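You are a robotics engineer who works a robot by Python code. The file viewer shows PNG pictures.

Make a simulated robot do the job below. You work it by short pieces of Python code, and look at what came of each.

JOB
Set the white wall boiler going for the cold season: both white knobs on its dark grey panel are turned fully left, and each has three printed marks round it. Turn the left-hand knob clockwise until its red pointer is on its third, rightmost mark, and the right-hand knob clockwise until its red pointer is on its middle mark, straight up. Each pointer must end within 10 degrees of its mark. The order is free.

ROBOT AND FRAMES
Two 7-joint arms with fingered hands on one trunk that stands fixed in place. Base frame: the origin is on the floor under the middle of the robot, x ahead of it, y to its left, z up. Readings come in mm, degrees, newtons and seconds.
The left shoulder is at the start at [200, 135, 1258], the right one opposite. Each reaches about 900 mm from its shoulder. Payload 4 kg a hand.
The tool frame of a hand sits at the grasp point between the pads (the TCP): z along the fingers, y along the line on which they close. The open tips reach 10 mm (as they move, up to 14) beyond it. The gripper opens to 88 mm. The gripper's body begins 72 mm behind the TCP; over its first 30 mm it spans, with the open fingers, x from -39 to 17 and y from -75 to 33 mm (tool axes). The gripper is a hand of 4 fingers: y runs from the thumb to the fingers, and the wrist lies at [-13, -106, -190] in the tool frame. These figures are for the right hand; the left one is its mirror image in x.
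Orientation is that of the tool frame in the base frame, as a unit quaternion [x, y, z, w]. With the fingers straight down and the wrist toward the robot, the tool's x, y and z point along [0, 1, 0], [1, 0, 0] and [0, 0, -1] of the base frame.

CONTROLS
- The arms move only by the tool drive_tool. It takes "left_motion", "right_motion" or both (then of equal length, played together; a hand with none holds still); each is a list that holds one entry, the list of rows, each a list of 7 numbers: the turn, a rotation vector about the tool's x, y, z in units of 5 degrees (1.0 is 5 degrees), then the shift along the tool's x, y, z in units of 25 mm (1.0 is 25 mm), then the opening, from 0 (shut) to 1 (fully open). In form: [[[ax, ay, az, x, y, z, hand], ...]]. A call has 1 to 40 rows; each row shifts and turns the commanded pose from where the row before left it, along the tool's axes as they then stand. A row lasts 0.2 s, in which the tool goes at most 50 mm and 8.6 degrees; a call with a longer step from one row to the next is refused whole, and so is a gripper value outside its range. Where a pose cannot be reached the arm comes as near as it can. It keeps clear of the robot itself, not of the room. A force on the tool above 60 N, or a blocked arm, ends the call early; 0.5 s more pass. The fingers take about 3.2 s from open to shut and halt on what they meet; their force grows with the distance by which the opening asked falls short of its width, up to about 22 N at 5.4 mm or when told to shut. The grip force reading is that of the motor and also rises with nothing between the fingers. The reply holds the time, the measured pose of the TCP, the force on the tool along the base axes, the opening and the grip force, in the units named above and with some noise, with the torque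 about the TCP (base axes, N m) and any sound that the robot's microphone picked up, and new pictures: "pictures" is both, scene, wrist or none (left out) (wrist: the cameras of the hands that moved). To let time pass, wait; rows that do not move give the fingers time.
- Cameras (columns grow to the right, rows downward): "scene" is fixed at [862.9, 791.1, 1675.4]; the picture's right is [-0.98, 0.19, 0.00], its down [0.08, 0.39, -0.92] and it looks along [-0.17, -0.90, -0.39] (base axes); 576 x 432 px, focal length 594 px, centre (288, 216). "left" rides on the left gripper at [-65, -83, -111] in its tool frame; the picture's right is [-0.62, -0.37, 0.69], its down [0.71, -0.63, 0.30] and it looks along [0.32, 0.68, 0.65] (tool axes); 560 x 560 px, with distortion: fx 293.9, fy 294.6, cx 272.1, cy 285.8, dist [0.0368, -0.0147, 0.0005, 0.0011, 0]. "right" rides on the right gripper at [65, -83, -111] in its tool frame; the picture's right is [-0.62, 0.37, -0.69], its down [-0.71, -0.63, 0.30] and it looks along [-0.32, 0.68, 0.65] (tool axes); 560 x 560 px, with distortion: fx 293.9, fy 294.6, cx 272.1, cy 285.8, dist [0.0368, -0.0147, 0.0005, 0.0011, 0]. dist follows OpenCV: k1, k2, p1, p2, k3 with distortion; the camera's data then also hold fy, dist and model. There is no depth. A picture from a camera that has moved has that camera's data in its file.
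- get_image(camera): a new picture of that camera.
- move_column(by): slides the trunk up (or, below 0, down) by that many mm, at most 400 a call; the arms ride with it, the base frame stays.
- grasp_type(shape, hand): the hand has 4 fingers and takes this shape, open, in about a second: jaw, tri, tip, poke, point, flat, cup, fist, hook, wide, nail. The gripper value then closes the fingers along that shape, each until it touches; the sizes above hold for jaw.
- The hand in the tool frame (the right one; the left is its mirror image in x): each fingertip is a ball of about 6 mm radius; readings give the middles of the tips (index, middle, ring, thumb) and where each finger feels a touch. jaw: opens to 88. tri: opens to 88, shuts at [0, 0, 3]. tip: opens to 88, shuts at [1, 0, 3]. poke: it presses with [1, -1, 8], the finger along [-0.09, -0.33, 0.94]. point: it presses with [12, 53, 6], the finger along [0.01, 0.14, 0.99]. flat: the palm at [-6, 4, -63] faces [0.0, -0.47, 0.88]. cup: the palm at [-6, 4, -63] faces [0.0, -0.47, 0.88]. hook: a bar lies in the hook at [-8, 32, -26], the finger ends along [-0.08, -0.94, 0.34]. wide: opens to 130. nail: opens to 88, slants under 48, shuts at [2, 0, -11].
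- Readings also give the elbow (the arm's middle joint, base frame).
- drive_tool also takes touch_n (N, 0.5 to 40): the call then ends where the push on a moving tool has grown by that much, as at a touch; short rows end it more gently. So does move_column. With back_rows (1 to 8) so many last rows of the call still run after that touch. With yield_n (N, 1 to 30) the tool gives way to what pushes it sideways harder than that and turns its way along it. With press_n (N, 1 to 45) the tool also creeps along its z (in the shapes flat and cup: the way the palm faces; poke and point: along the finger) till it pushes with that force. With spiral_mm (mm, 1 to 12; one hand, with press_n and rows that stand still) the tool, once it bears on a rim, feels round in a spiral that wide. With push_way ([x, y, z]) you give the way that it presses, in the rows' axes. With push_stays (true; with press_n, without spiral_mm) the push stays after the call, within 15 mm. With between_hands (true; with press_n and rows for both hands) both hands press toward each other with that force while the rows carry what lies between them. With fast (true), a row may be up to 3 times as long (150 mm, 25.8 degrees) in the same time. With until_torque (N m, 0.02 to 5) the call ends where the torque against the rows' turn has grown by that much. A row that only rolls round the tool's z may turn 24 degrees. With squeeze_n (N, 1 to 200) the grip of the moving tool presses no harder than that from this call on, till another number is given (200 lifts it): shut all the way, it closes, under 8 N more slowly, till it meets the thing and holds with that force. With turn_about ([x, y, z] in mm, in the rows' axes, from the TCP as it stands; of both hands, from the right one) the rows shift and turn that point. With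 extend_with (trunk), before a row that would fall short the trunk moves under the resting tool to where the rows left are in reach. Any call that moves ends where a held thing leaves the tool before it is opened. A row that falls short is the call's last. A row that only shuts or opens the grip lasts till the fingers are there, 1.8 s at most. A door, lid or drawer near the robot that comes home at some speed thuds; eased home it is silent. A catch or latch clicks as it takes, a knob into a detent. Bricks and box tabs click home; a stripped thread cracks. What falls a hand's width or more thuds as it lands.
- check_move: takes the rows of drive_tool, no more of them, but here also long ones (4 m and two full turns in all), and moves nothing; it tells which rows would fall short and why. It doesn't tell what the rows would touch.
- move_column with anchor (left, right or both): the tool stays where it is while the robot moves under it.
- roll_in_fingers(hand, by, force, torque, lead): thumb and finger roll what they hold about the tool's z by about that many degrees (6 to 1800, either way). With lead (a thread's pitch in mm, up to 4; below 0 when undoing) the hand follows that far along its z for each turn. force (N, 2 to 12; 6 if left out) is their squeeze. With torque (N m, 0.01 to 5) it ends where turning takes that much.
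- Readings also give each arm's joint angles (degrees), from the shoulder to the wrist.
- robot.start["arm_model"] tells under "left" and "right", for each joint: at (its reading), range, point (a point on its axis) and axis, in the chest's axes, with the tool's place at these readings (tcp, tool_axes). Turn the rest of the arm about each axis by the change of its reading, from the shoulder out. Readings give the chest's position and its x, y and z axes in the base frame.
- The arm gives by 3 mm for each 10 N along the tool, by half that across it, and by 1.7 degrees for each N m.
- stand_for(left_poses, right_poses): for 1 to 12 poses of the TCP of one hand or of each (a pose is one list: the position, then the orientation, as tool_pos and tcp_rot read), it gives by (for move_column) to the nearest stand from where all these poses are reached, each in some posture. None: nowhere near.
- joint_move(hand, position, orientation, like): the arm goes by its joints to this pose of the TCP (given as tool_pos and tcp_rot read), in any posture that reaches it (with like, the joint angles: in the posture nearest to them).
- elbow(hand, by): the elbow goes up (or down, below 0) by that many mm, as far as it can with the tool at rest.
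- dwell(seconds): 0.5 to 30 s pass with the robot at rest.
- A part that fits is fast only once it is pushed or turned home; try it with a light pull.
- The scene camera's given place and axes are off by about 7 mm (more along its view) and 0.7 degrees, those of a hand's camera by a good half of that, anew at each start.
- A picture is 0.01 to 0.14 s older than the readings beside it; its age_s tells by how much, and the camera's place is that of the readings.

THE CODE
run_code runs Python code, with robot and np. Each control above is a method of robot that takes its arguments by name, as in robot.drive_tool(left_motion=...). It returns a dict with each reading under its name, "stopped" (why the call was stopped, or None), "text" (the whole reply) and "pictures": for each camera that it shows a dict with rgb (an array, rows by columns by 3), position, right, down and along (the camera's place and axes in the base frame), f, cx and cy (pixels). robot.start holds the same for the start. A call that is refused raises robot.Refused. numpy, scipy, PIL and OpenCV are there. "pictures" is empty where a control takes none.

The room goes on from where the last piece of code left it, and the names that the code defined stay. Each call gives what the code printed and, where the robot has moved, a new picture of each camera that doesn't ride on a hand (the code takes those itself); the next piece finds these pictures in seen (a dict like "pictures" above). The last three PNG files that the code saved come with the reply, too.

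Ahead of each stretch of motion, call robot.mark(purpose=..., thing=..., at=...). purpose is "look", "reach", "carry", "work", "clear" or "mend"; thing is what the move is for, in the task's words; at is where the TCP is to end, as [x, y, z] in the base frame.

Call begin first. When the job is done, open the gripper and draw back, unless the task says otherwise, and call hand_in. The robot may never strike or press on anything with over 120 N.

Request:
begin()

```text
The code runs in /workdir/runs/start0.
time: 0.0
left_tool_pos: [584.8, 304.9, 1430.6]
left_tcp_rot: [0.707, 0.707, -0.001, 0.0]
left_contact_force: [-0.4, -0.1, -1.1]
left_wrist_torque: [0.0, 0.01, -0.01]
left_opening: 87.8
left_grip_force: 0.1
left_shape: jaw
left_fingertips: [[-4.9, 49.0, 2.5], [8.8, 50.0, 3.1], [23.1, 50.1, 0.0], [0.3, -49.9, 0.9]]
left_joint angles: [26.3, -4.2, -6.4, 100.7, 23.3, 53.6, -41.8]
left_elbow: [206.4, 142.1, 1622.0]
right_tool_pos: [537.9, -133.2, 1471.1]
right_tcp_rot: [0.707, 0.707, 0.0, -0.001]
right_contact_force: [0.4, 0.5, -0.1]
right_wrist_torque: [-0.02, -0.03, -0.02]
right_opening: 87.4
right_grip_force: 0.0
right_shape: jaw
right_fingertips: [[5.3, 48.9, 1.6], [-8.4, 50.0, 3.1], [-22.9, 49.8, -0.4], [0.0, -50.0, 0.7]]
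right_joint angles: [-4.7, -19.9, -4.9, 107.2, -1.7, 55.6, 0.0]
right_elbow: [112.4, -143.3, 1609.0]
trunk travel left (down, up): [-713.0, 57.0]
chest position: [201.7, 0.3, 1257.2]
chest axes: [[1.0, 0.0004, -0.001], [-0.0004, 1.0, -0.0001], [0.001, 0.0001, 1.0]]
at 0 s; pictures: scene
```

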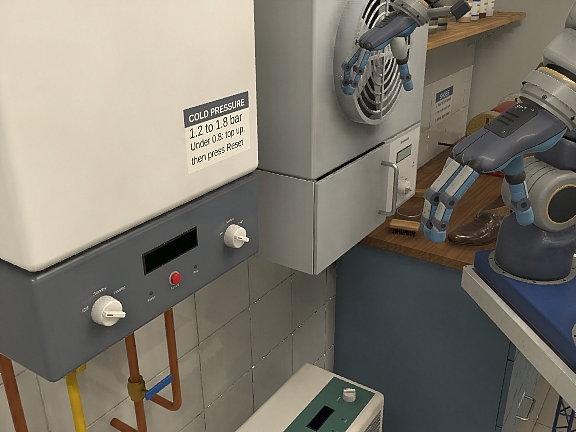

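```python
from PIL import Image
import json
print(robot.start.keys())
print(robot.start['arm_model'])
pics={}
for c in ['scene','left','right']:
    r=robot.get_image(camera=c)
    p=r['pictures'][c]; pics[c]=p
    print(c,{k:v for k,v in p.items() if k!='rgb'})
    im=Image.fromarray(p['rgb']); im.resize((im.width*2,im.height*2),Image.LANCZOS).save(c+'.png')
```

```text
dict_keys(['stopped', 'text', 'time', 'left_tool_pos', 'left_tcp_rot', 'left_contact_force', 'left_wrist_torque', 'left_opening', 'left_grip_force', 'left_shape', 'left_fingertips', 'left_joint angles', 'left_elbow', 'right_tool_pos', 'right_tcp_rot', 'right_contact_force', 'right_wrist_torque', 'right_opening', 'right_grip_force', 'right_shape', 'right_fingertips', 'right_joint angles', 'right_elbow', 'trunk travel left (down, up)', 'chest position', 'chest axes', 'pictures', 'arm_model'])
{'left': {'at': [26.34, -4.22, -6.4, 100.67, 23.32, 53.58, -41.77], 'range': [[-124.0, 124.0], [-84.0, 118.0], [-147.0, 147.0], [2.0, 147.0], [-164.0, 164.0], [-115.0, 115.0], [-172.0, 172.0]], 'point': [[-1.1, 134.9, -149.5], [-1.3, 134.9, 0.5], [-8.5, 131.4, 108.3], [5.6, 143.1, 362.6], [94.5, 200.4, 388.0], [276.3, 317.0, 363.6], [318.5, 317.0, 307.8]], 'axis': [[-0.001, -0.0001, 1.0], [-0.4437, 0.8962, -0.0004], [0.0669, 0.0327, -0.9972], [-0.5405, 0.8413, -0.0087], [-0.8365, -0.5363, 0.112], [-0.5318, 0.7458, -0.4013], [-0.6026, -0.0004, 0.798]], 'slides': [False, False, False, False, False, False, False], 'tcp': [382.4, 304.5, 173.9], 'tool_axes': [[-0.0004, 1.0, 0.0002], [1.0, 0.0004, 0.001], [0.001, 0.0002, -1.0]]}, 'right': {'at': [-4.71, -19.89, -4.91, 107.19, -1.66, 55.64, 0.0], 'range': [[-124.0, 124.0], [-84.0, 118.0], [-147.0, 147.0], [2.0, 147.0], [-164.0, 164.0], [-115.0, 115.0], [-172.0, 172.0]], 'point':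 [[-1.1, -135.1, -149.5], [-1.3, -135.1, 0.5], [-38.0, -138.1, 102.1], [-89.0, -145.5, 351.8], [11.4, -146.6, 393.6], [228.5, -146.5, 403.8], [270.7, -146.5, 347.9]], 'axis': [[0.001, 0.0001, -1.0], [-0.0822, 0.9966, 0.0], [-0.34, -0.028, 0.94], [-0.0017, 0.9996, 0.0292], [0.9989, 0.0003, 0.0469], [-0.0003, 1.0, 0.0003], [0.6025, 0.0004, -0.7981]], 'slides': [False, False, False, False, False, False, False], 'tcp': [334.5, -133.8, 214.1], 'tool_axes': [[-0.0003, 1.0, 0.0003], [1.0, 0.0003, 0.0008], [0.0008, 0.0003, -1.0]]}}
scene {'position': array([ 862.9,  791.1, 1675.4]), 'right': array([-0.9817,  0.1903,  0.    ]), 'down': array([ 0.0751,  0.3872, -0.9189]), 'along': array([-0.1749, -0.9021, -0.3944]), 'f': 593.5, 'cx': 288.0, 'cy': 216.0, 'age_s': 0.051}
left {'position': array([ 501.1,  239.4, 1540.7]), 'right': array([-0.3698, -0.6202, -0.6918]), 'down': array([-0.6314,  0.714 , -0.3026]), 'along': array([ 0.6816,  0.3249, -0.6557]), 'f': 293.9, 'cx': 272.1, 'cy': 285.8, 'fy': 294.6, 'dist': array([ 0.0368, -0.0147,  0.0005,  0.0011,  0.    ]), 'model': 'radial', 'age_s': 0.021}
right {'position': array([ 453.8,  -67.5, 1581. ]), 'right': array([ 0.3695, -0.6207,  0.6915]), 'down': array([-0.6304, -0.7142, -0.3042]), 'along': array([ 0.6826, -0.3235, -0.6552]), 'f': 293.9, 'cx': 272.1, 'cy': 285.8, 'fy': 294.6, 'dist': array([ 0.0368, -0.0147,  0.0005,  0.0011,  0.    ]), 'model': 'radial', 'age_s': 0.024}
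at 0 s; pictures: scene.png, left.png, right.png
```

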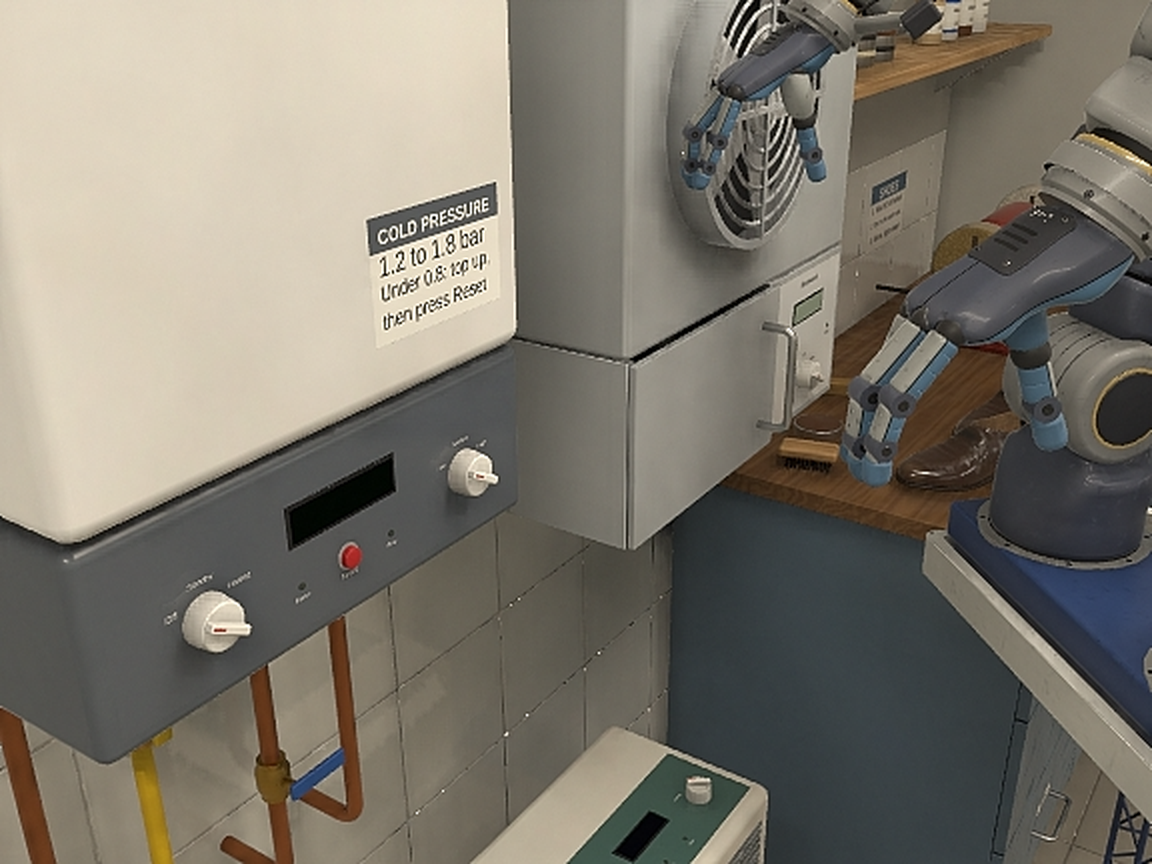

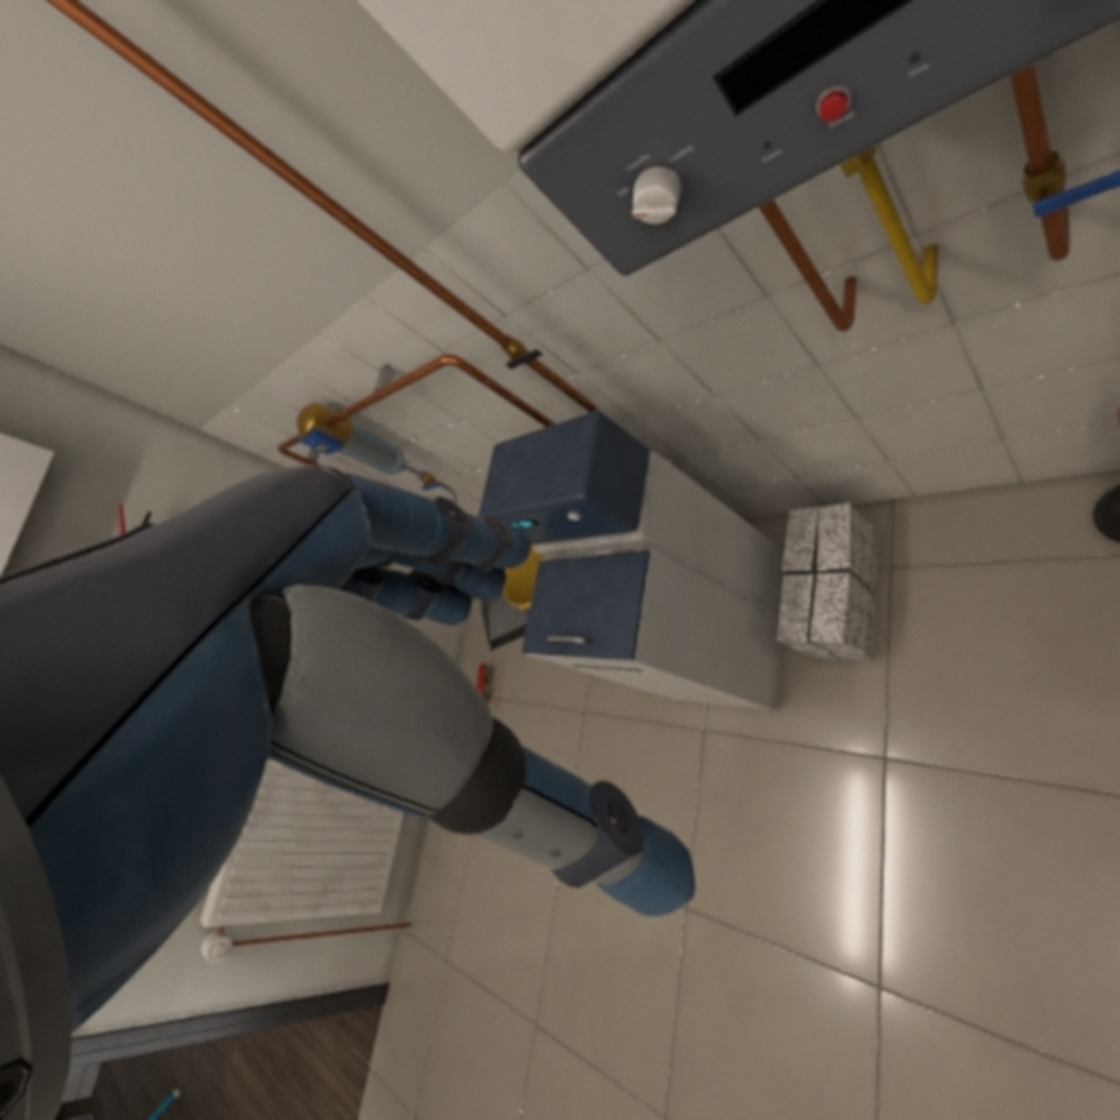

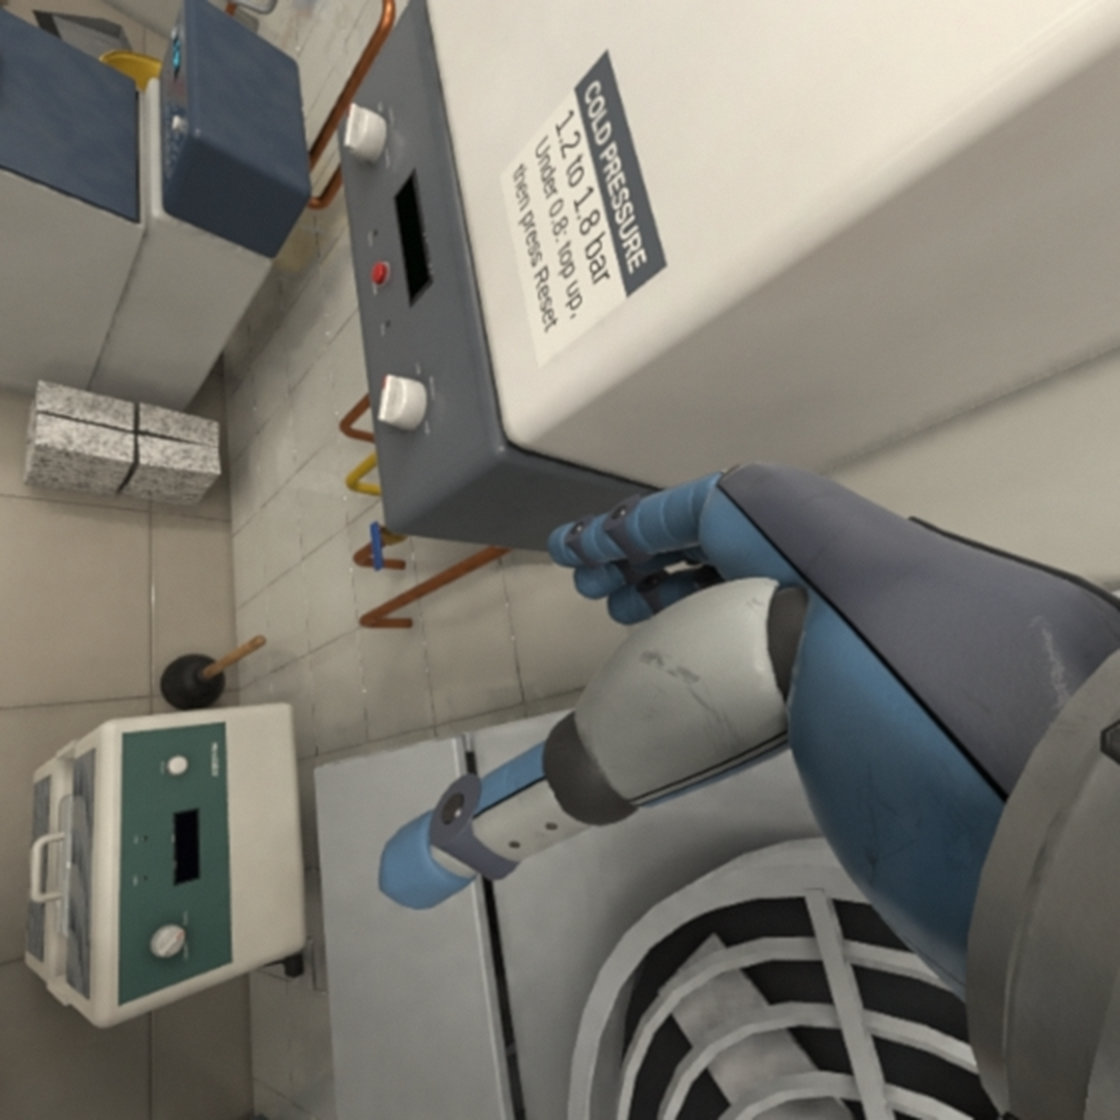

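```python
import cv2
from PIL import ImageDraw
def crop(p,x0,y0,x1,y1,s=10,grid=10):
    im=Image.fromarray(p['rgb'] if isinstance(p,dict) else p).crop((x0,y0,x1,y1)).resize(((x1-x0)*s,(y1-y0)*s),Image.BICUBIC)
    d=ImageDraw.Draw(im)
    for x in range((x0//grid+1)*grid,x1,grid):
        d.line([((x-x0+.5)*s,0),((x-x0+.5)*s,8)],fill=(0,255,0)); d.text(((x-x0+.5)*s+2,8),str(x),fill=(0,255,0))
    for y in range((y0//grid+1)*grid,y1,grid):
        d.line([(0,(y-y0+.5)*s),(8,(y-y0+.5)*s)],fill=(0,255,0)); d.text((10,(y-y0+.5)*s-5),str(y),fill=(0,255,0))
    return im
def avg(c,n=6):
    ps=[robot.get_image(camera=c)['pictures'][c] for i in range(n)]
    p=dict(ps[-1]); p['rgb']=np.mean([q['rgb'].astype(float) for q in ps],0).round().astype(np.uint8)
    for k in ['position','right','down','along']:
        p[k]=np.mean([q[k] for q in ps],0)
    return p
def cat(ims,name):
    W=sum(i.width for i in ims); H=max(i.height for i in ims)
    o=Image.new('RGB',(W,H)); x=0
    for i in ims: o.paste(i,(x,0)); x+=i.width
    o.save(name)
P0={c:avg(c,4) for c in ['scene','left','right']}
cat([crop(P0['scene'],70,275,140,340),crop(P0['scene'],205,205,270,270)],'a.png')
cat([crop(P0['left'],295,60,365,130),crop(P0['left'],375,15,475,85,s=8)],'b.png')
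cat([crop(P0['right'],155,35,220,100),crop(P0['right'],170,170,235,235)],'c.png')
```

```text
at 0 s; pictures: a.png, b.png, c.png
```

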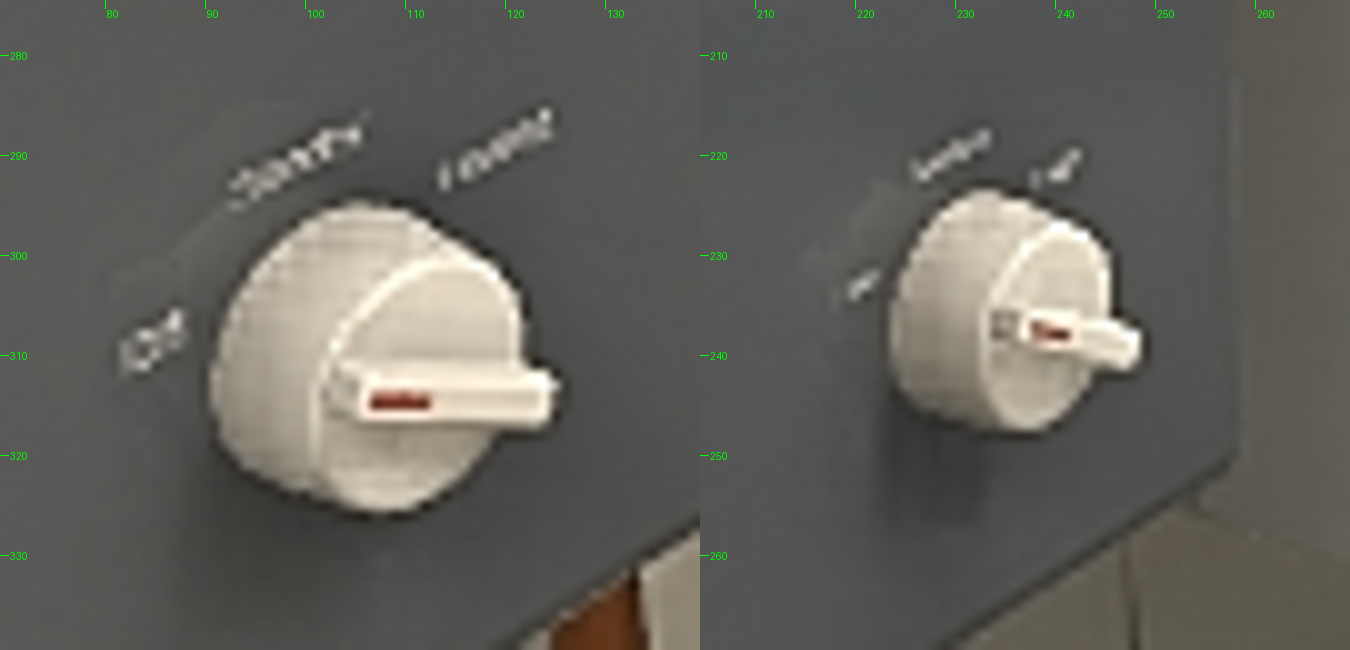

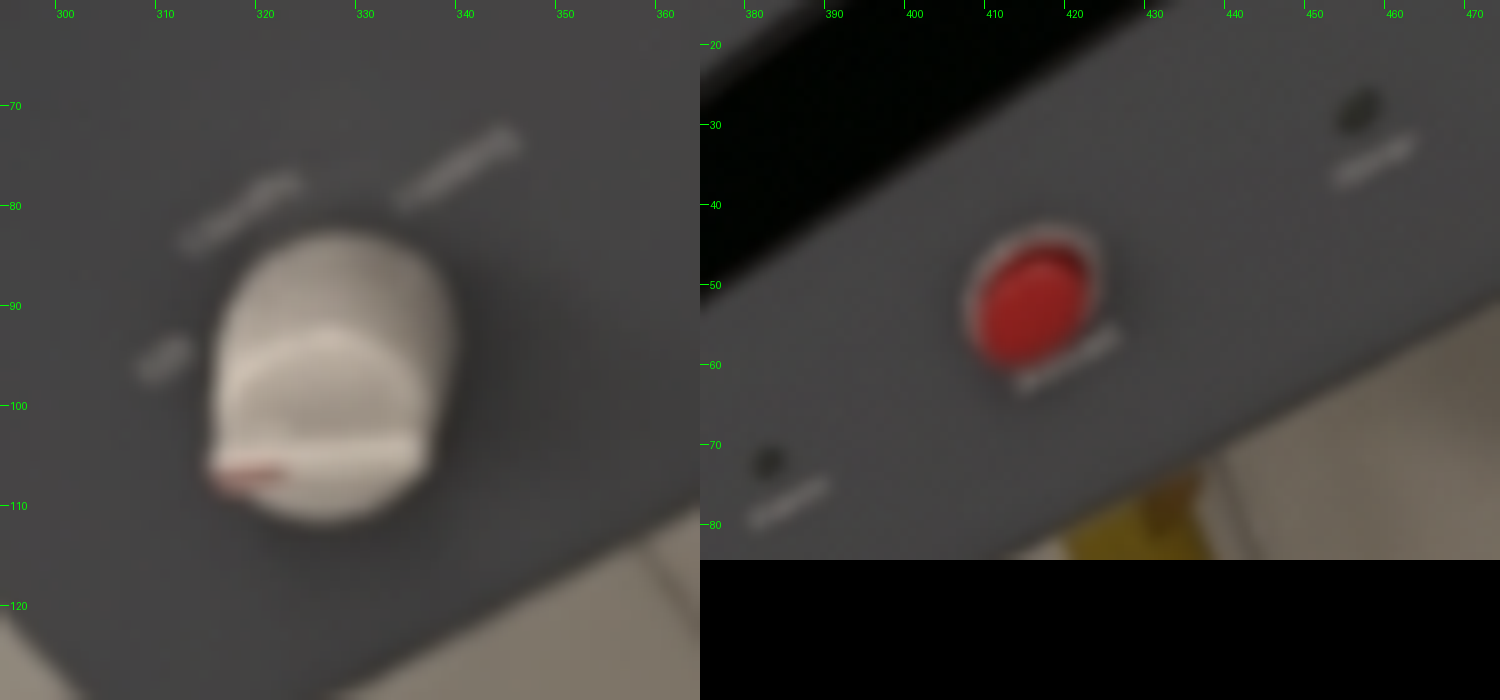

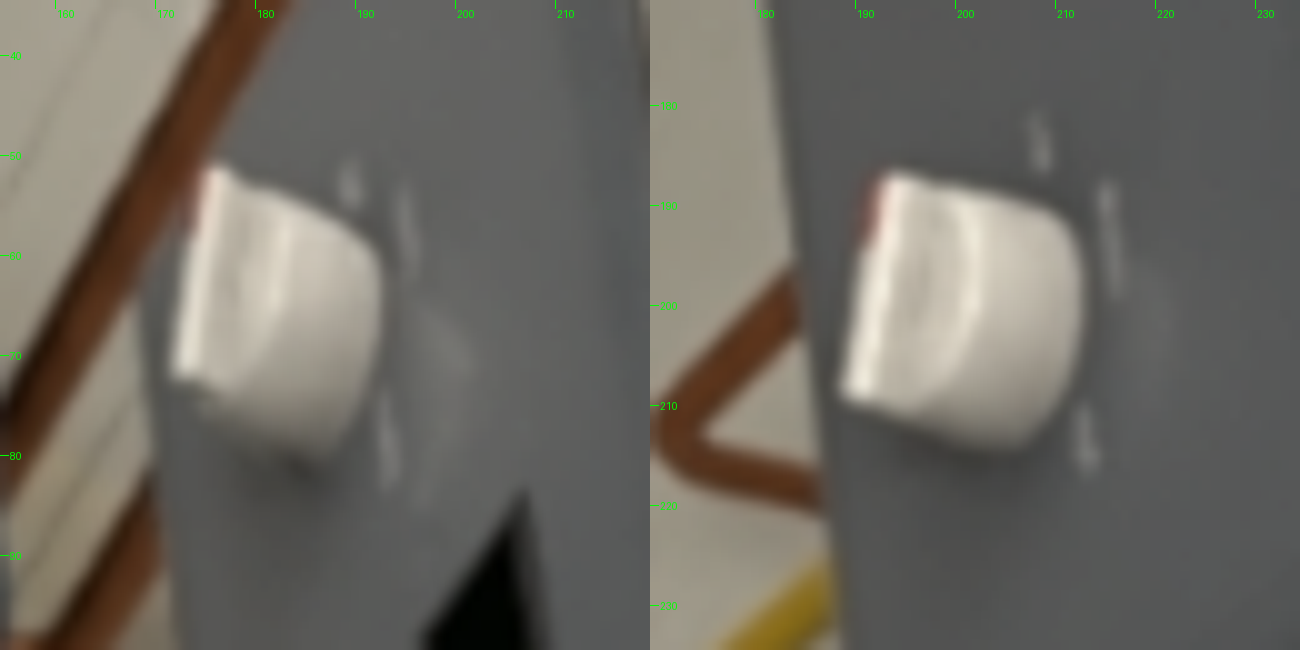

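```python
cat([crop(P0['scene'],130,215,215,310,s=9),crop(P0['scene'],175,85,260,180,s=9)],'a.png')
cat([crop(P0['left'],345,0,470,90,s=8),crop(P0['left'],250,60,330,150,s=8)],'b.png')
cat([crop(P0['right'],170,75,230,180,s=9),crop(P0['right'],240,15,345,195,s=6)],'c.png')
```

```text
at 0 s; pictures: a.png, b.png, c.png
```

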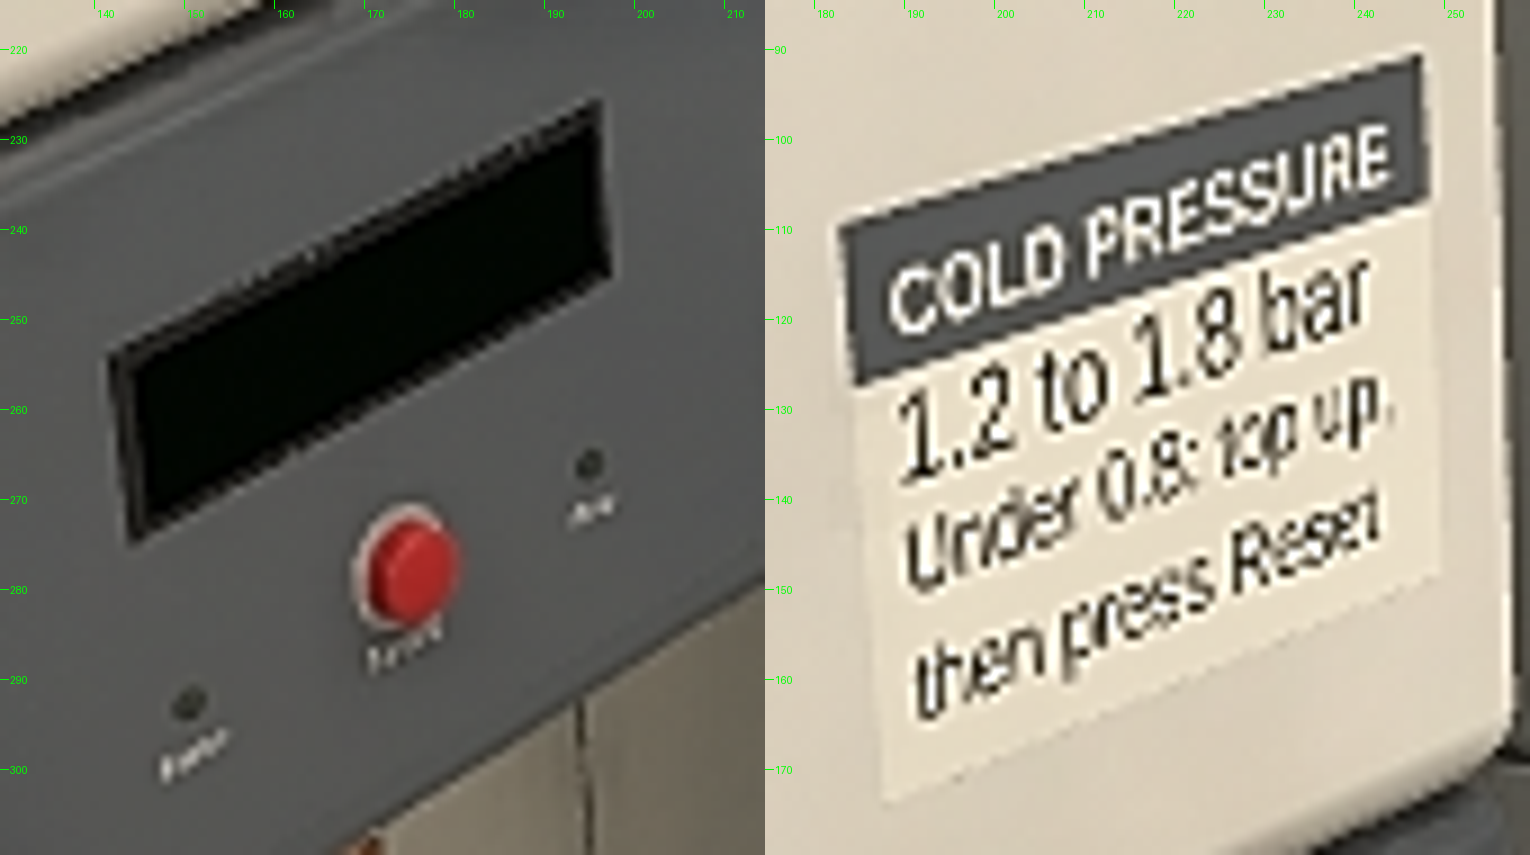

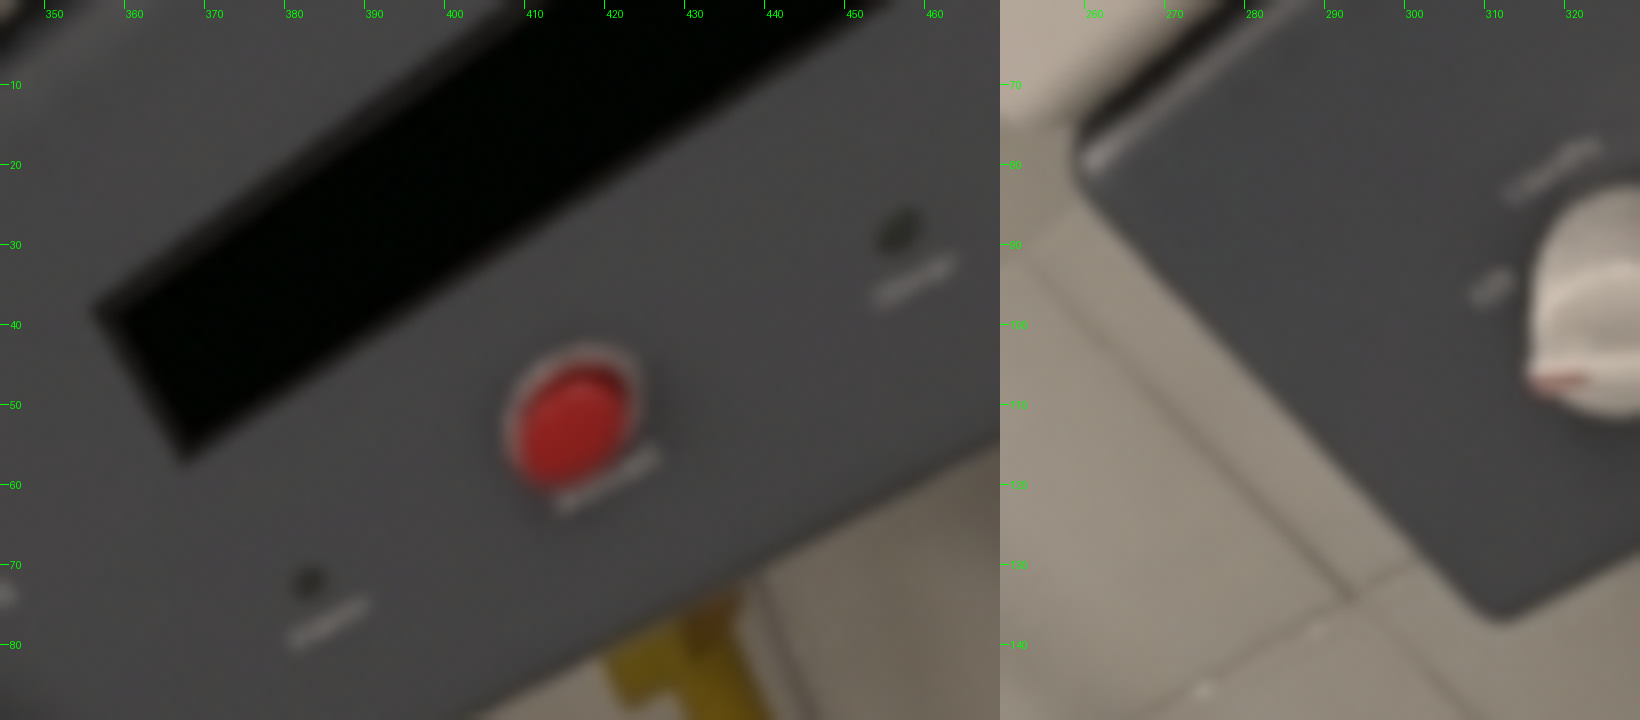

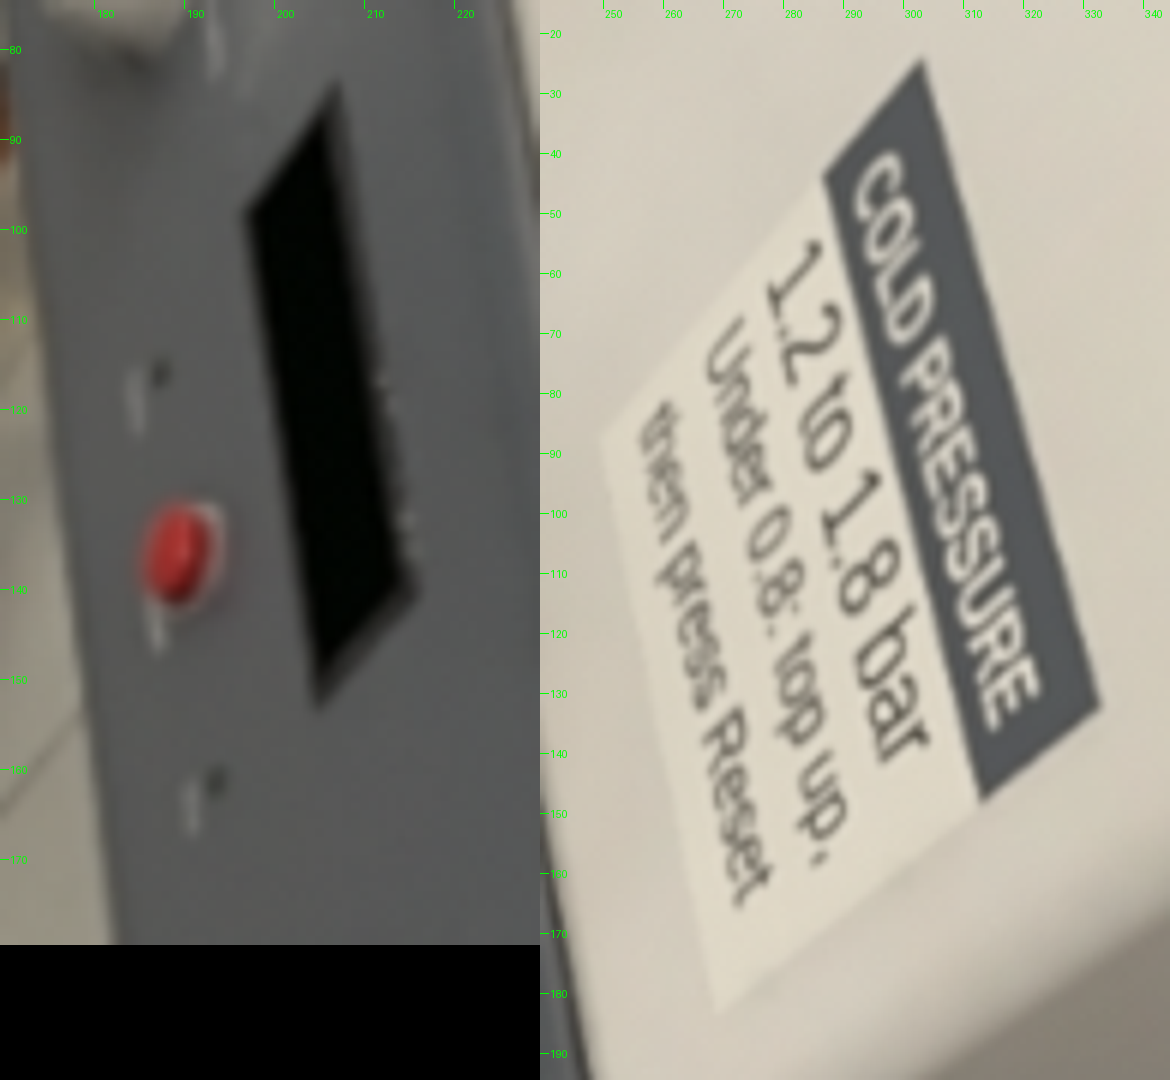

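```python
from scipy.spatial.transform import Rotation as Rot
from scipy.optimize import least_squares
np.set_printoptions(precision=2,suppress=True,linewidth=160)
def camR(p):
    M=np.array([p['right'],p['down'],p['along']]).T
    u,s,vt=np.linalg.svd(M); return u@vt
def proj(p,X,e=None):
    R=camR(p); t=np.array(p['position'],float)
    if e is not None:
        t=t+R@e[:3]; R=R@Rot.from_rotvec(np.radians(e[3:6])).as_matrix()
    Xc=(np.atleast_2d(X)-t)@R
    x=Xc[:,0]/Xc[:,2]; y=Xc[:,1]/Xc[:,2]
    if 'dist' in p:
        k1,k2,p1,p2,k3=p['dist']; r2=x*x+y*y; g=1+k1*r2+k2*r2*r2+k3*r2**3
        x,y=x*g+2*p1*x*y+p2*(r2+2*x*x), y*g+p1*(r2+2*y*y)+2*p2*x*y
    return np.c_[p['f']*x+p['cx'],p.get('fy',p['f'])*y+p['cy']].squeeze()
def ray(p,uv,e=None):
    R=camR(p); t=np.array(p['position'],float)
    if e is not None:
        t=t+R@e[:3]; R=R@Rot.from_rotvec(np.radians(e[3:6])).as_matrix()
    K=np.array([[p['f'],0,p['cx']],[0,p.get('fy',p['f']),p['cy']],[0,0,1.]])
    n=cv2.undistortPoints(np.array([[uv]],float),K,np.array(p.get('dist',np.zeros(5)),float))[0,0]
    d=R@np.r_[n,1]; return t,d/np.linalg.norm(d)
def tri(rs):
    A=np.zeros((3,3));b=np.zeros(3)
    for t,d in rs:
        M=np.eye(3)-np.outer(d,d);A+=M;b+=M@t
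    X=np.linalg.solve(A,b); return X,[np.linalg.norm(np.cross(X-t,d)) for t,d in rs]
def c2(x0,y0,s,X,Y,off=0): return ((X-off)/s+x0-.5,Y/s+y0-.5)
obs={
'led1':{'scene':c2(130,215,9,189,704),'left':c2(345,0,8,310,582),'right':c2(170,75,9,160,374)},
'led2':{'scene':c2(130,215,9,590,464),'left':c2(345,0,8,898,231),'right':c2(170,75,9,216,782)},
'btn':{'scene':c2(130,215,9,418,574),'left':c2(345,0,8,572,433),'right':c2(170,75,9,170,548)},
'dBL':{'scene':c2(130,215,9,132,548),'left':c2(345,0,8,184,468),'right':c2(170,75,9,241,210)},
'dTL':{'scene':c2(130,215,9,106,356),'left':c2(345,0,8,88,308),'right':c2(170,75,9,340,76)},
'dTR':{'scene':c2(130,215,9,601,98),'right':c2(170,75,9,423,595)},
'dBR':{'scene':c2(130,215,9,613,275),'right':c2(170,75,9,314,714)},
'lTL':{'scene':c2(175,85,9,837,225,765),'right':c2(240,15,6,923,56,540)},
'lTR':{'scene':c2(175,85,9,1423,54,765),'right':c2(240,15,6,1103,707,540)},
'lBL':{'scene':c2(175,85,9,854,388,765),'right':c2(240,15,6,822,177,540)},
'lBR':{'scene':c2(175,85,9,1429,198,765),'right':c2(240,15,6,981,804,540)},
'lBBL':{'scene':c2(175,85,9,886,803,765),'right':c2(240,15,6,598,436,540)},
'lBBR':{'scene':c2(175,85,9,1441,573,765),'right':c2(240,15,6,718,1016,540)},
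'redL':{'scene':c2(70,275,10,400,401),'left':c2(295,60,10,250,477),'right':c2(155,35,10,200,200)},
'redR':{'scene':c2(205,205,10,1051,331,700),'right':c2(170,170,10,872,208,650)},
'ridL':{'scene':c2(70,275,10,459,404),'left':c2(295,60,10,319,470),'right':c2(155,35,10,190,272)},
'ridR':{'scene':c2(205,205,10,1085,341,700),'right':c2(170,170,10,863,287,650)},
'offL':{'scene':c2(70,275,10,155,343),'left':c2(295,60,10,165,360),'right':c2(155,35,10,351,184)},
'midL':{'scene':c2(70,275,10,298,162),'left':c2(295,60,10,241,213),'right':c2(155,35,10,407,230)},
'hiL':{'scene':c2(70,275,10,497,150),'left':c2(295,60,10,457,168),'right':c2(155,35,10,387,442)},
'offR':{'scene':c2(205,205,10,857,287,700),'right':c2(170,170,10,1040,143,650)},
'midR':{'scene':c2(205,205,10,951,156,700),'right':c2(170,170,10,1111,241,650)},
'hiR':{'scene':c2(205,205,10,1056,169,700),'right':c2(170,170,10,1086,440,650)},
}
X0={}
for k,o in obs.items():
    X,err=tri([ray(P0[c],uv) for c,uv in o.items()]); X0[k]=X; print(k,X,np.array(err))
names=list(obs); cams=['scene','left','right']
sig={'scene':np.array([4,4,7,.45,.45,.45]),'left':np.array([2.5,2.5,4,.25,.25,.25]),'right':np.array([2.5,2.5,4,.25,.25,.25])}
def res(v):
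    E={c:v[6*i:6*i+6] for i,c in enumerate(cams)}; Xs=v[18:].reshape(-1,3); r=[]
    for k,X in zip(names,Xs):
        for c,uv in obs[k].items(): r+=list((proj(P0[c],X,E[c])-uv)/0.4)
    for c in cams: r+=list(E[c]/sig[c])
    return np.array(r)
s=least_squares(res,np.r_[np.zeros(18),np.ravel([X0[k] for k in names])])
E={c:s.x[6*i:6*i+6] for i,c in enumerate(cams)}; X1=dict(zip(names,s.x[18:].reshape(-1,3)))
print(E,s.cost)
for k in names: print(k,X1[k])
```

```text
led1 [ 913.2    62.42 1252.22] [5.13 5.19 4.46]
led2 [ 849.41    0.28 1253.99] [5.69 5.71 4.24]
btn [ 877.87   35.12 1255.8 ] [5.4  5.33 3.98]
dBL [ 918.61   68.6  1283.23] [5.15 4.78 4.01]
dTL [ 919.35   68.42 1314.57] [5.77 4.96 4.34]
dTR [ 841.5    -9.37 1317.94] [4.13 4.13]
dBR [ 841.43   -9.15 1286.4 ] [3.97 3.97]
lTL [ 850.11    4.12 1488.85] [6.99 6.99]
lTR [ 750.81  -91.68 1491.04] [7.35 7.35]
lBL [ 849.03    3.56 1464.62] [6.68 6.68]
lBR [ 750.06  -91.81 1467.29] [7.09 7.09]
lBBL [ 848.29    3.95 1400.91] [5.58 5.58]
lBBR [ 749.38  -92.42 1403.55] [5.64 5.64]
redL [ 959.12  142.25 1273.5 ] [4.55 4.82 4.34]
redR [ 775.91  -37.94 1279.85] [3.58 3.58]
ridL [ 953.04  135.65 1268.06] [4.66 4.75 4.43]
ridR [ 769.91  -44.78 1274.42] [3.59 3.59]
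offL [ 987.66  135.54 1281.13] [4.51 4.48 4.38]
midL [ 970.59  118.66 1294.37] [5.04 4.55 4.46]
hiL [ 949.52   97.56 1281.38] [5.23 5.16 4.96]
offR [ 804.93  -44.93 1286.35] [3.87 3.87]
midR [ 788.01  -61.56 1299.66] [4.15 4.15]
hiR [ 769.72  -79.03 1288.46] [4.13 4.13]
{'scene': array([-1.85,  3.42,  4.46, -0.65, -0.12,  0.33]), 'left': array([ 0.3 ,  0.04, -0.14, -0.05,  0.12, -0.02]), 'right': array([ 0.74, -0.38, -3.93,  0.16, -0.04,  0.04])} 6.4630263108707044
led1 [ 917.98   64.98 1247.16]
led2 [ 854.46    1.93 1247.72]
btn [ 882.73   37.29 1250.16]
dBL [ 923.04   71.24 1278.67]
dTL [ 923.52   71.13 1310.36]
dTR [ 848.1    -3.85 1311.03]
dBR [ 848.17   -3.66 1279.06]
lTL [ 854.66    9.2  1484.18]
lTR [ 756.22  -88.91 1484.6 ]
lBL [ 854.03    8.88 1459.69]
lBR [ 755.94  -88.96 1460.29]
lBBL [ 854.18    9.68 1395.32]
lBBR [ 756.14  -89.53 1395.29]
redL [ 963.26  145.62 1269.73]
redR [ 783.02  -33.23 1270.68]
ridL [ 957.31  138.96 1264.16]
ridR [ 777.03  -40.31 1264.92]
offL [ 991.62  138.81 1277.61]
midL [ 974.6   121.8  1290.75]
hiL [ 953.82  100.5  1277.26]
offR [ 811.95  -40.38 1277.78]
midR [ 795.09  -57.52 1290.68]
hiR [ 776.87  -75.64 1278.61]
at 0 s; pictures: none, as the robot has not moved
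```

```python
pl=np.array([X1[k] for k in ['offL','midL','hiL','offR','midR','hiR']])
c=pl.mean(0); _,_,vt=np.linalg.svd((pl-c)[:,:2]); U=np.r_[vt[0],0]; U*=-np.sign(U[0]); UP=np.array([0,0,1.]); N=np.cross(U,UP)
print('U',U,'N',N,np.degrees(np.arctan2(N[1],N[0])))
for k in names: print(k,np.array([(X1[k]-c)@U,X1[k][2],(X1[k]-c)@N]))
KB={s:X1['rid'+s]-((X1['rid'+s]-c)@N)*N for s in 'LR'}
def circ(C,r,h): 
    a=np.linspace(0,2*np.pi,60); return C+h*N+r*(np.outer(np.cos(a),U)+np.outer(np.sin(a),UP))
def overlay(p,e,box,s,curves):
    im=crop(p,*box,s=s); d=ImageDraw.Draw(im)
    for cv in curves:
        uv=np.atleast_2d(proj(p,cv,e)); d.line([tuple((q-np.array(box[:2])+.5)*s) for q in uv],fill=(0,255,255))
    return im
def knob(C,ang=-60):
    d=np.sin(np.radians(ang))*U+np.cos(np.radians(ang))*UP
    return [circ(C,18.5,1),circ(C,16,17.5),np.array([C+24.3*N-16*d,C+24.3*N+16*d])]
cat([overlay(P0['scene'],E['scene'],(70,275,140,340),10,knob(KB['L'])),overlay(P0['left'],E['left'],(295,60,365,130),10,knob(KB['L']))],'a.png')
cat([overlay(P0['scene'],E['scene'],(205,205,270,270),10,knob(KB['R'])),overlay(P0['right'],E['right'],(170,170,235,235),10,knob(KB['R']))],'b.png')
def Rth(th):
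    y=np.cos(np.radians(th))*UP+np.sin(np.radians(th))*U; z=-N
    return Rot.from_matrix(np.c_[np.cross(y,z),y,z])
def rows_for(p,R,poses):
    out=[]
    for q,S,g in poses:
        out.append([*(np.degrees((R.inv()*S).as_rotvec())/5),*(R.inv().apply(q-p)/25),g]); p,R=q,S
    return [[[float(v) for v in r] for r in out]]
def pose(r,h='left'): return np.array(r[h+'_tool_pos'],float),Rot.from_quat(r[h+'_tcp_rot'])
p0,R0=pose(robot.start)
for (a,b) in [(-110,-150),(-90,-150),(-120,-160)]:
    ps=[(KB['R']+90*N,Rth(a),.7),(KB['R']+17*N,Rth(a),.7),(KB['R']+17*N,Rth(a+70),.7),(KB['R']+70*N,Rth(a+60),.7),(KB['L']+70*N,Rth(b),.7),(KB['L']+17*N,Rth(b),.7),(KB['L']+17*N,Rth(b+60),.7),(KB['L']+17*N,Rth(b+135),.7),(KB['L']+100*N,Rth(b+120),.7)]
    print(a,b,robot.check_move(left_motion=rows_for(p0,R0,ps))['text'])
```

```text
U [-0.71 -0.71  0.  ] N [-0.71  0.71  0.  ] 134.93082362422504
led1 [ -47.88 1247.16   -0.13]
led2 [  41.62 1247.72    0.09]
btn [  -3.36 1250.16    5.16]
dBL [ -55.88 1278.67    0.72]
dTL [ -56.14 1310.36    0.31]
dTR [  50.21 1311.03    0.49]
dBR [  50.02 1279.06    0.58]
lTL [  36.35 1484.18    5.09]
lTR [ 175.32 1484.6     5.16]
lBL [  37.02 1459.69    5.31]
lBR [ 175.56 1460.29    5.32]
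lBBL [  36.35 1395.32    5.78]
lBBR [ 175.82 1395.29    4.78]
redL [-136.89 1269.73   24.98]
redR [ 117.03 1270.68   25.66]
ridL [-127.97 1264.16   24.46]
ridR [ 126.27 1264.92   24.87]
offL [-152.16 1277.61    0.13]
midL [-128.09 1290.75    0.1 ]
hiL [ -98.33 1277.26   -0.3 ]
offR [ 101.6  1277.78    0.16]
midR [ 125.65 1290.68   -0.07]
hiR [ 151.34 1278.61   -0.03]
-110 -150 left hand would fall short: row 2, 3, 4, 5 (row 2: the arm would meet the other arm; short by 34.0 mm and 0.0 degrees; another posture of the arm reaches the last pose; with extend_with the robot looks for a place from which the rows are in reach)
left fingertips at the last pose, as now bent (base frame): [[919.0, 205.0, 1310.0], [929.0, 213.0, 1304.0], [935.0, 224.0, 1297.0], [886.0, 174.0, 1222.0]]
-90 -150 left hand would fall short: row 1, 2, 3, 4, 5, 6, 7, 8, 9 (row 1: joint 1 at its end (1 is at the shoulder); short by 31.0 mm and 8.0 degrees; another posture of the arm reaches the last pose; with extend_with the robot looks for a place from which the rows are in reach)
left fingertips at the last pose, as now bent (base frame): [[919.0, 205.0, 1310.0], [929.0, 213.0, 1304.0], [935.0, 224.0, 1297.0], [886.0, 174.0, 1222.0]]
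-120 -160 left hand would fall short: row 3, 4, 5 (row 3: the arm would meet the other arm; short by 0.0 mm and 60.0 degrees; another posture of the arm reaches the last pose; with extend_with the robot looks for a place from which the rows are in reach)
left fingertips at the last pose, as now bent (base frame): [[924.0, 211.0, 1306.0], [933.0, 218.0, 1298.0], [939.0, 228.0, 1289.0], [881.0, 169.0, 1227.0]]
at 0 s; pictures: scene, a.png, b.png
```

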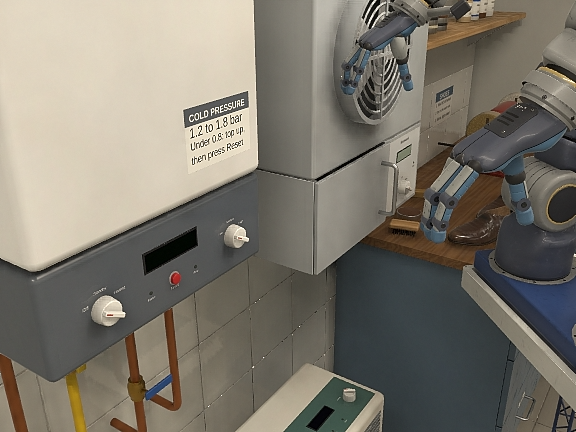

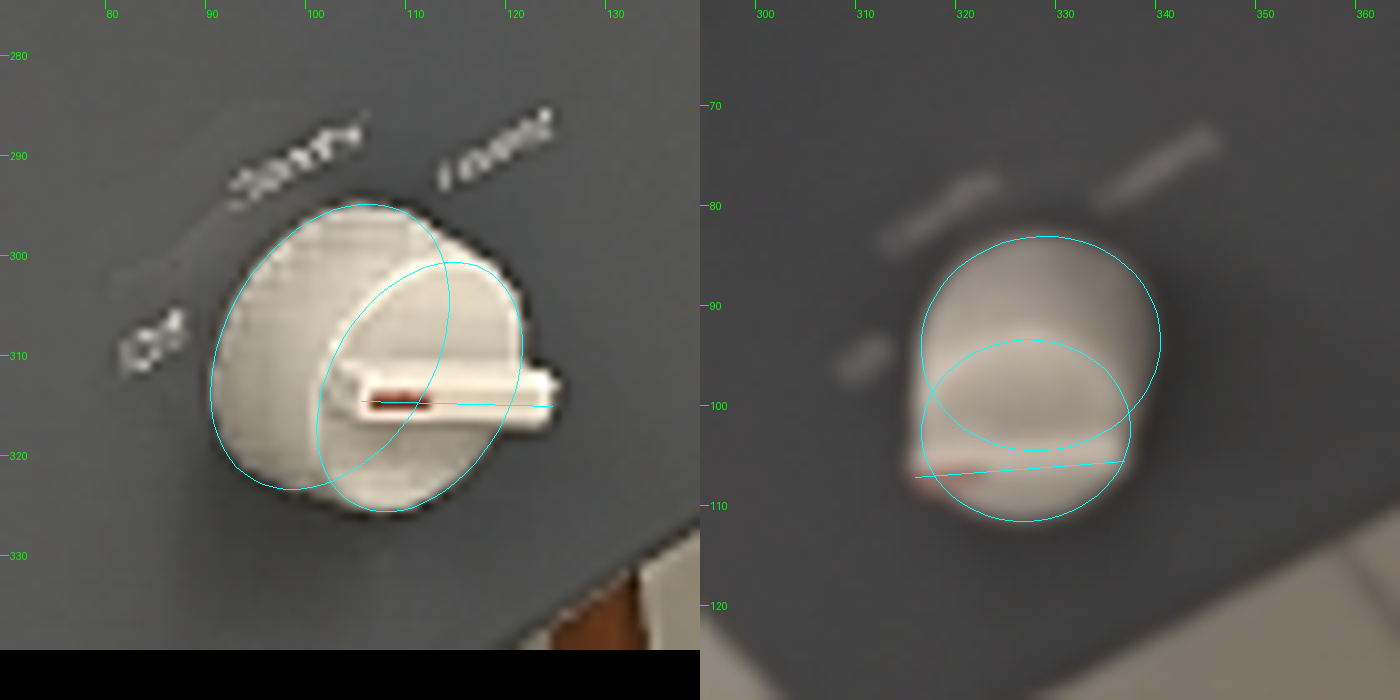

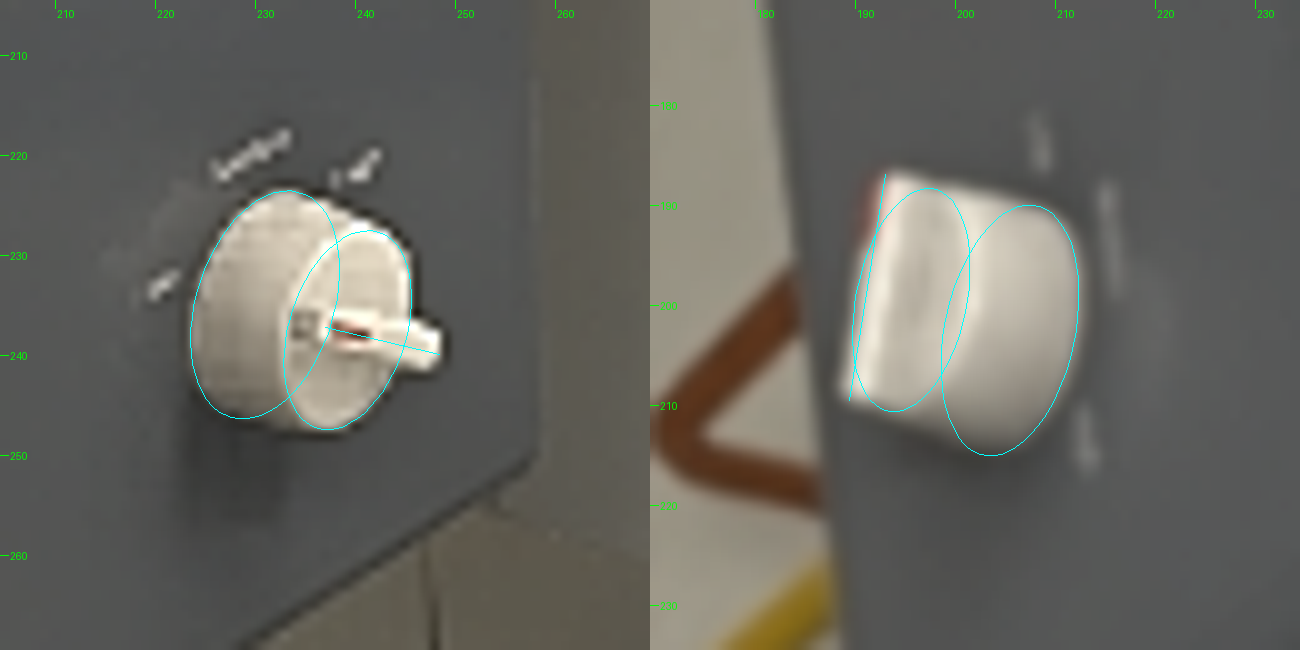

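```python
def chk(ps,p=None,R=None):
    t=robot.check_move(left_motion=rows_for(p0 if p is None else p,R0 if R is None else R,ps))['text']; return t.split('\n')[0][:170]
for b in [-210,-190,-170,-150,-130,-110,-90,-60]:
    ps=[(KB['L']+90*N,Rth(b),.7),(KB['L']+17*N,Rth(b),.7),(KB['L']+17*N,Rth(b+60),.7),(KB['L']+17*N,Rth(b+135),.7),(KB['L']+80*N,Rth(b+120),.7)]
    print('L',b,chk(ps))
for a in [-210,-195,-180,-165,-150,-135,-60,-45,-30,-15,0]:
    ps=[(KB['R']+90*N,Rth(a),.7),(KB['R']+17*N,Rth(a),.7),(KB['R']+17*N,Rth(a+35),.7),(KB['R']+17*N,Rth(a+70),.7),(KB['R']+70*N,Rth(a+60),.7)]
    print('R',a,chk(ps))
```

```text
L -210 every row is in reach
L -190 every row is in reach
L -170 every row is in reach
L -150 every row is in reach
L -130 every row is in reach
L -110 left hand would fall short: row 4 (row 4: the arm is stretched; short by 1.0 mm and 7.0 degrees; another posture of the arm reaches the last pose; with extend_with the ro
L -90 left hand would fall short: row 4, 5 (row 4: the arm is stretched; short by 2.0 mm and 27.0 degrees; another posture of the arm reaches the last pose; with extend_with th
L -60 left hand would fall short: row 4, 5 (row 4: the arm is stretched; short by 1.0 mm and 58.0 degrees; no clear posture reaches the last pose from here; it does with the to
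R -210 every row is in reach
R -195 every row is in reach
R -180 every row is in reach
R -165 every row is in reach
R -150 every row is in reach
R -135 every row is in reach
R -60 every row is in reach
R -45 left hand would fall short: row 4, 5 (row 4: joint 6, 7 at its end (1 is at the shoulder); short by 1.0 mm and 7.0 degrees; another posture of the arm reaches the last po
R -30 left hand would fall short: row 4, 5 (row 4: joint 6, 7 at its end (1 is at the shoulder); short by 2.0 mm and 21.0 degrees; another posture of the arm reaches the last p
R -15 left hand would fall short: row 4, 5 (row 4: joint 6, 7 at its end (1 is at the shoulder); short by 2.0 mm and 36.0 degrees; another posture of the arm reaches the last p
R 0 left hand would fall short: row 3, 4, 5 (row 3: joint 6, 7 at its end (1 is at the shoulder); short by 2.0 mm and 16.0 degrees; another posture of the arm reaches the las
at 0 s; pictures: scene
```

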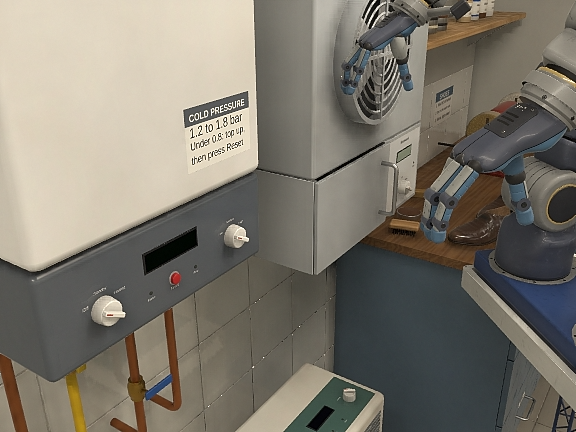

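```python
def seqK(s,a,t,ex=12): return [(KB[s]+75*N,Rth(a),.7),(KB[s]+17*N,Rth(a),.7),(KB[s]+17*N,Rth(a+t/2),.7),(KB[s]+17*N,Rth(a+t+ex),.7),(KB[s]+65*N,Rth(a+t),.7)]
for a in [-180,-170,-160,-150,-140]:
    for b in [-170,-150]:
        print('R first',a,b,chk(seqK('R',a,60)+seqK('L',b,120)))
        print('L first',a,b,chk(seqK('L',b,120)+seqK('R',a,60)))
print(np.degrees((R0.inv()*Rth(-150)).magnitude()))
```

```text
R first -180 -170 every row is in reach
L first -180 -170 every row is in reach
R first -180 -150 every row is in reach
L first -180 -150 every row is in reach
R first -170 -170 every row is in reach
L first -170 -170 every row is in reach
R first -170 -150 every row is in reach
L first -170 -150 every row is in reach
R first -160 -170 every row is in reach
L first -160 -170 every row is in reach
R first -160 -150 every row is in reach
L first -160 -150 every row is in reach
R first -150 -170 every row is in reach
L first -150 -170 every row is in reach
R first -150 -150 every row is in reach
L first -150 -150 every row is in reach
R first -140 -170 every row is in reach
L first -140 -170 every row is in reach
R first -140 -150 every row is in reach
L first -140 -150 every row is in reach
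128.89232353022655
at 0 s; pictures: scene
```

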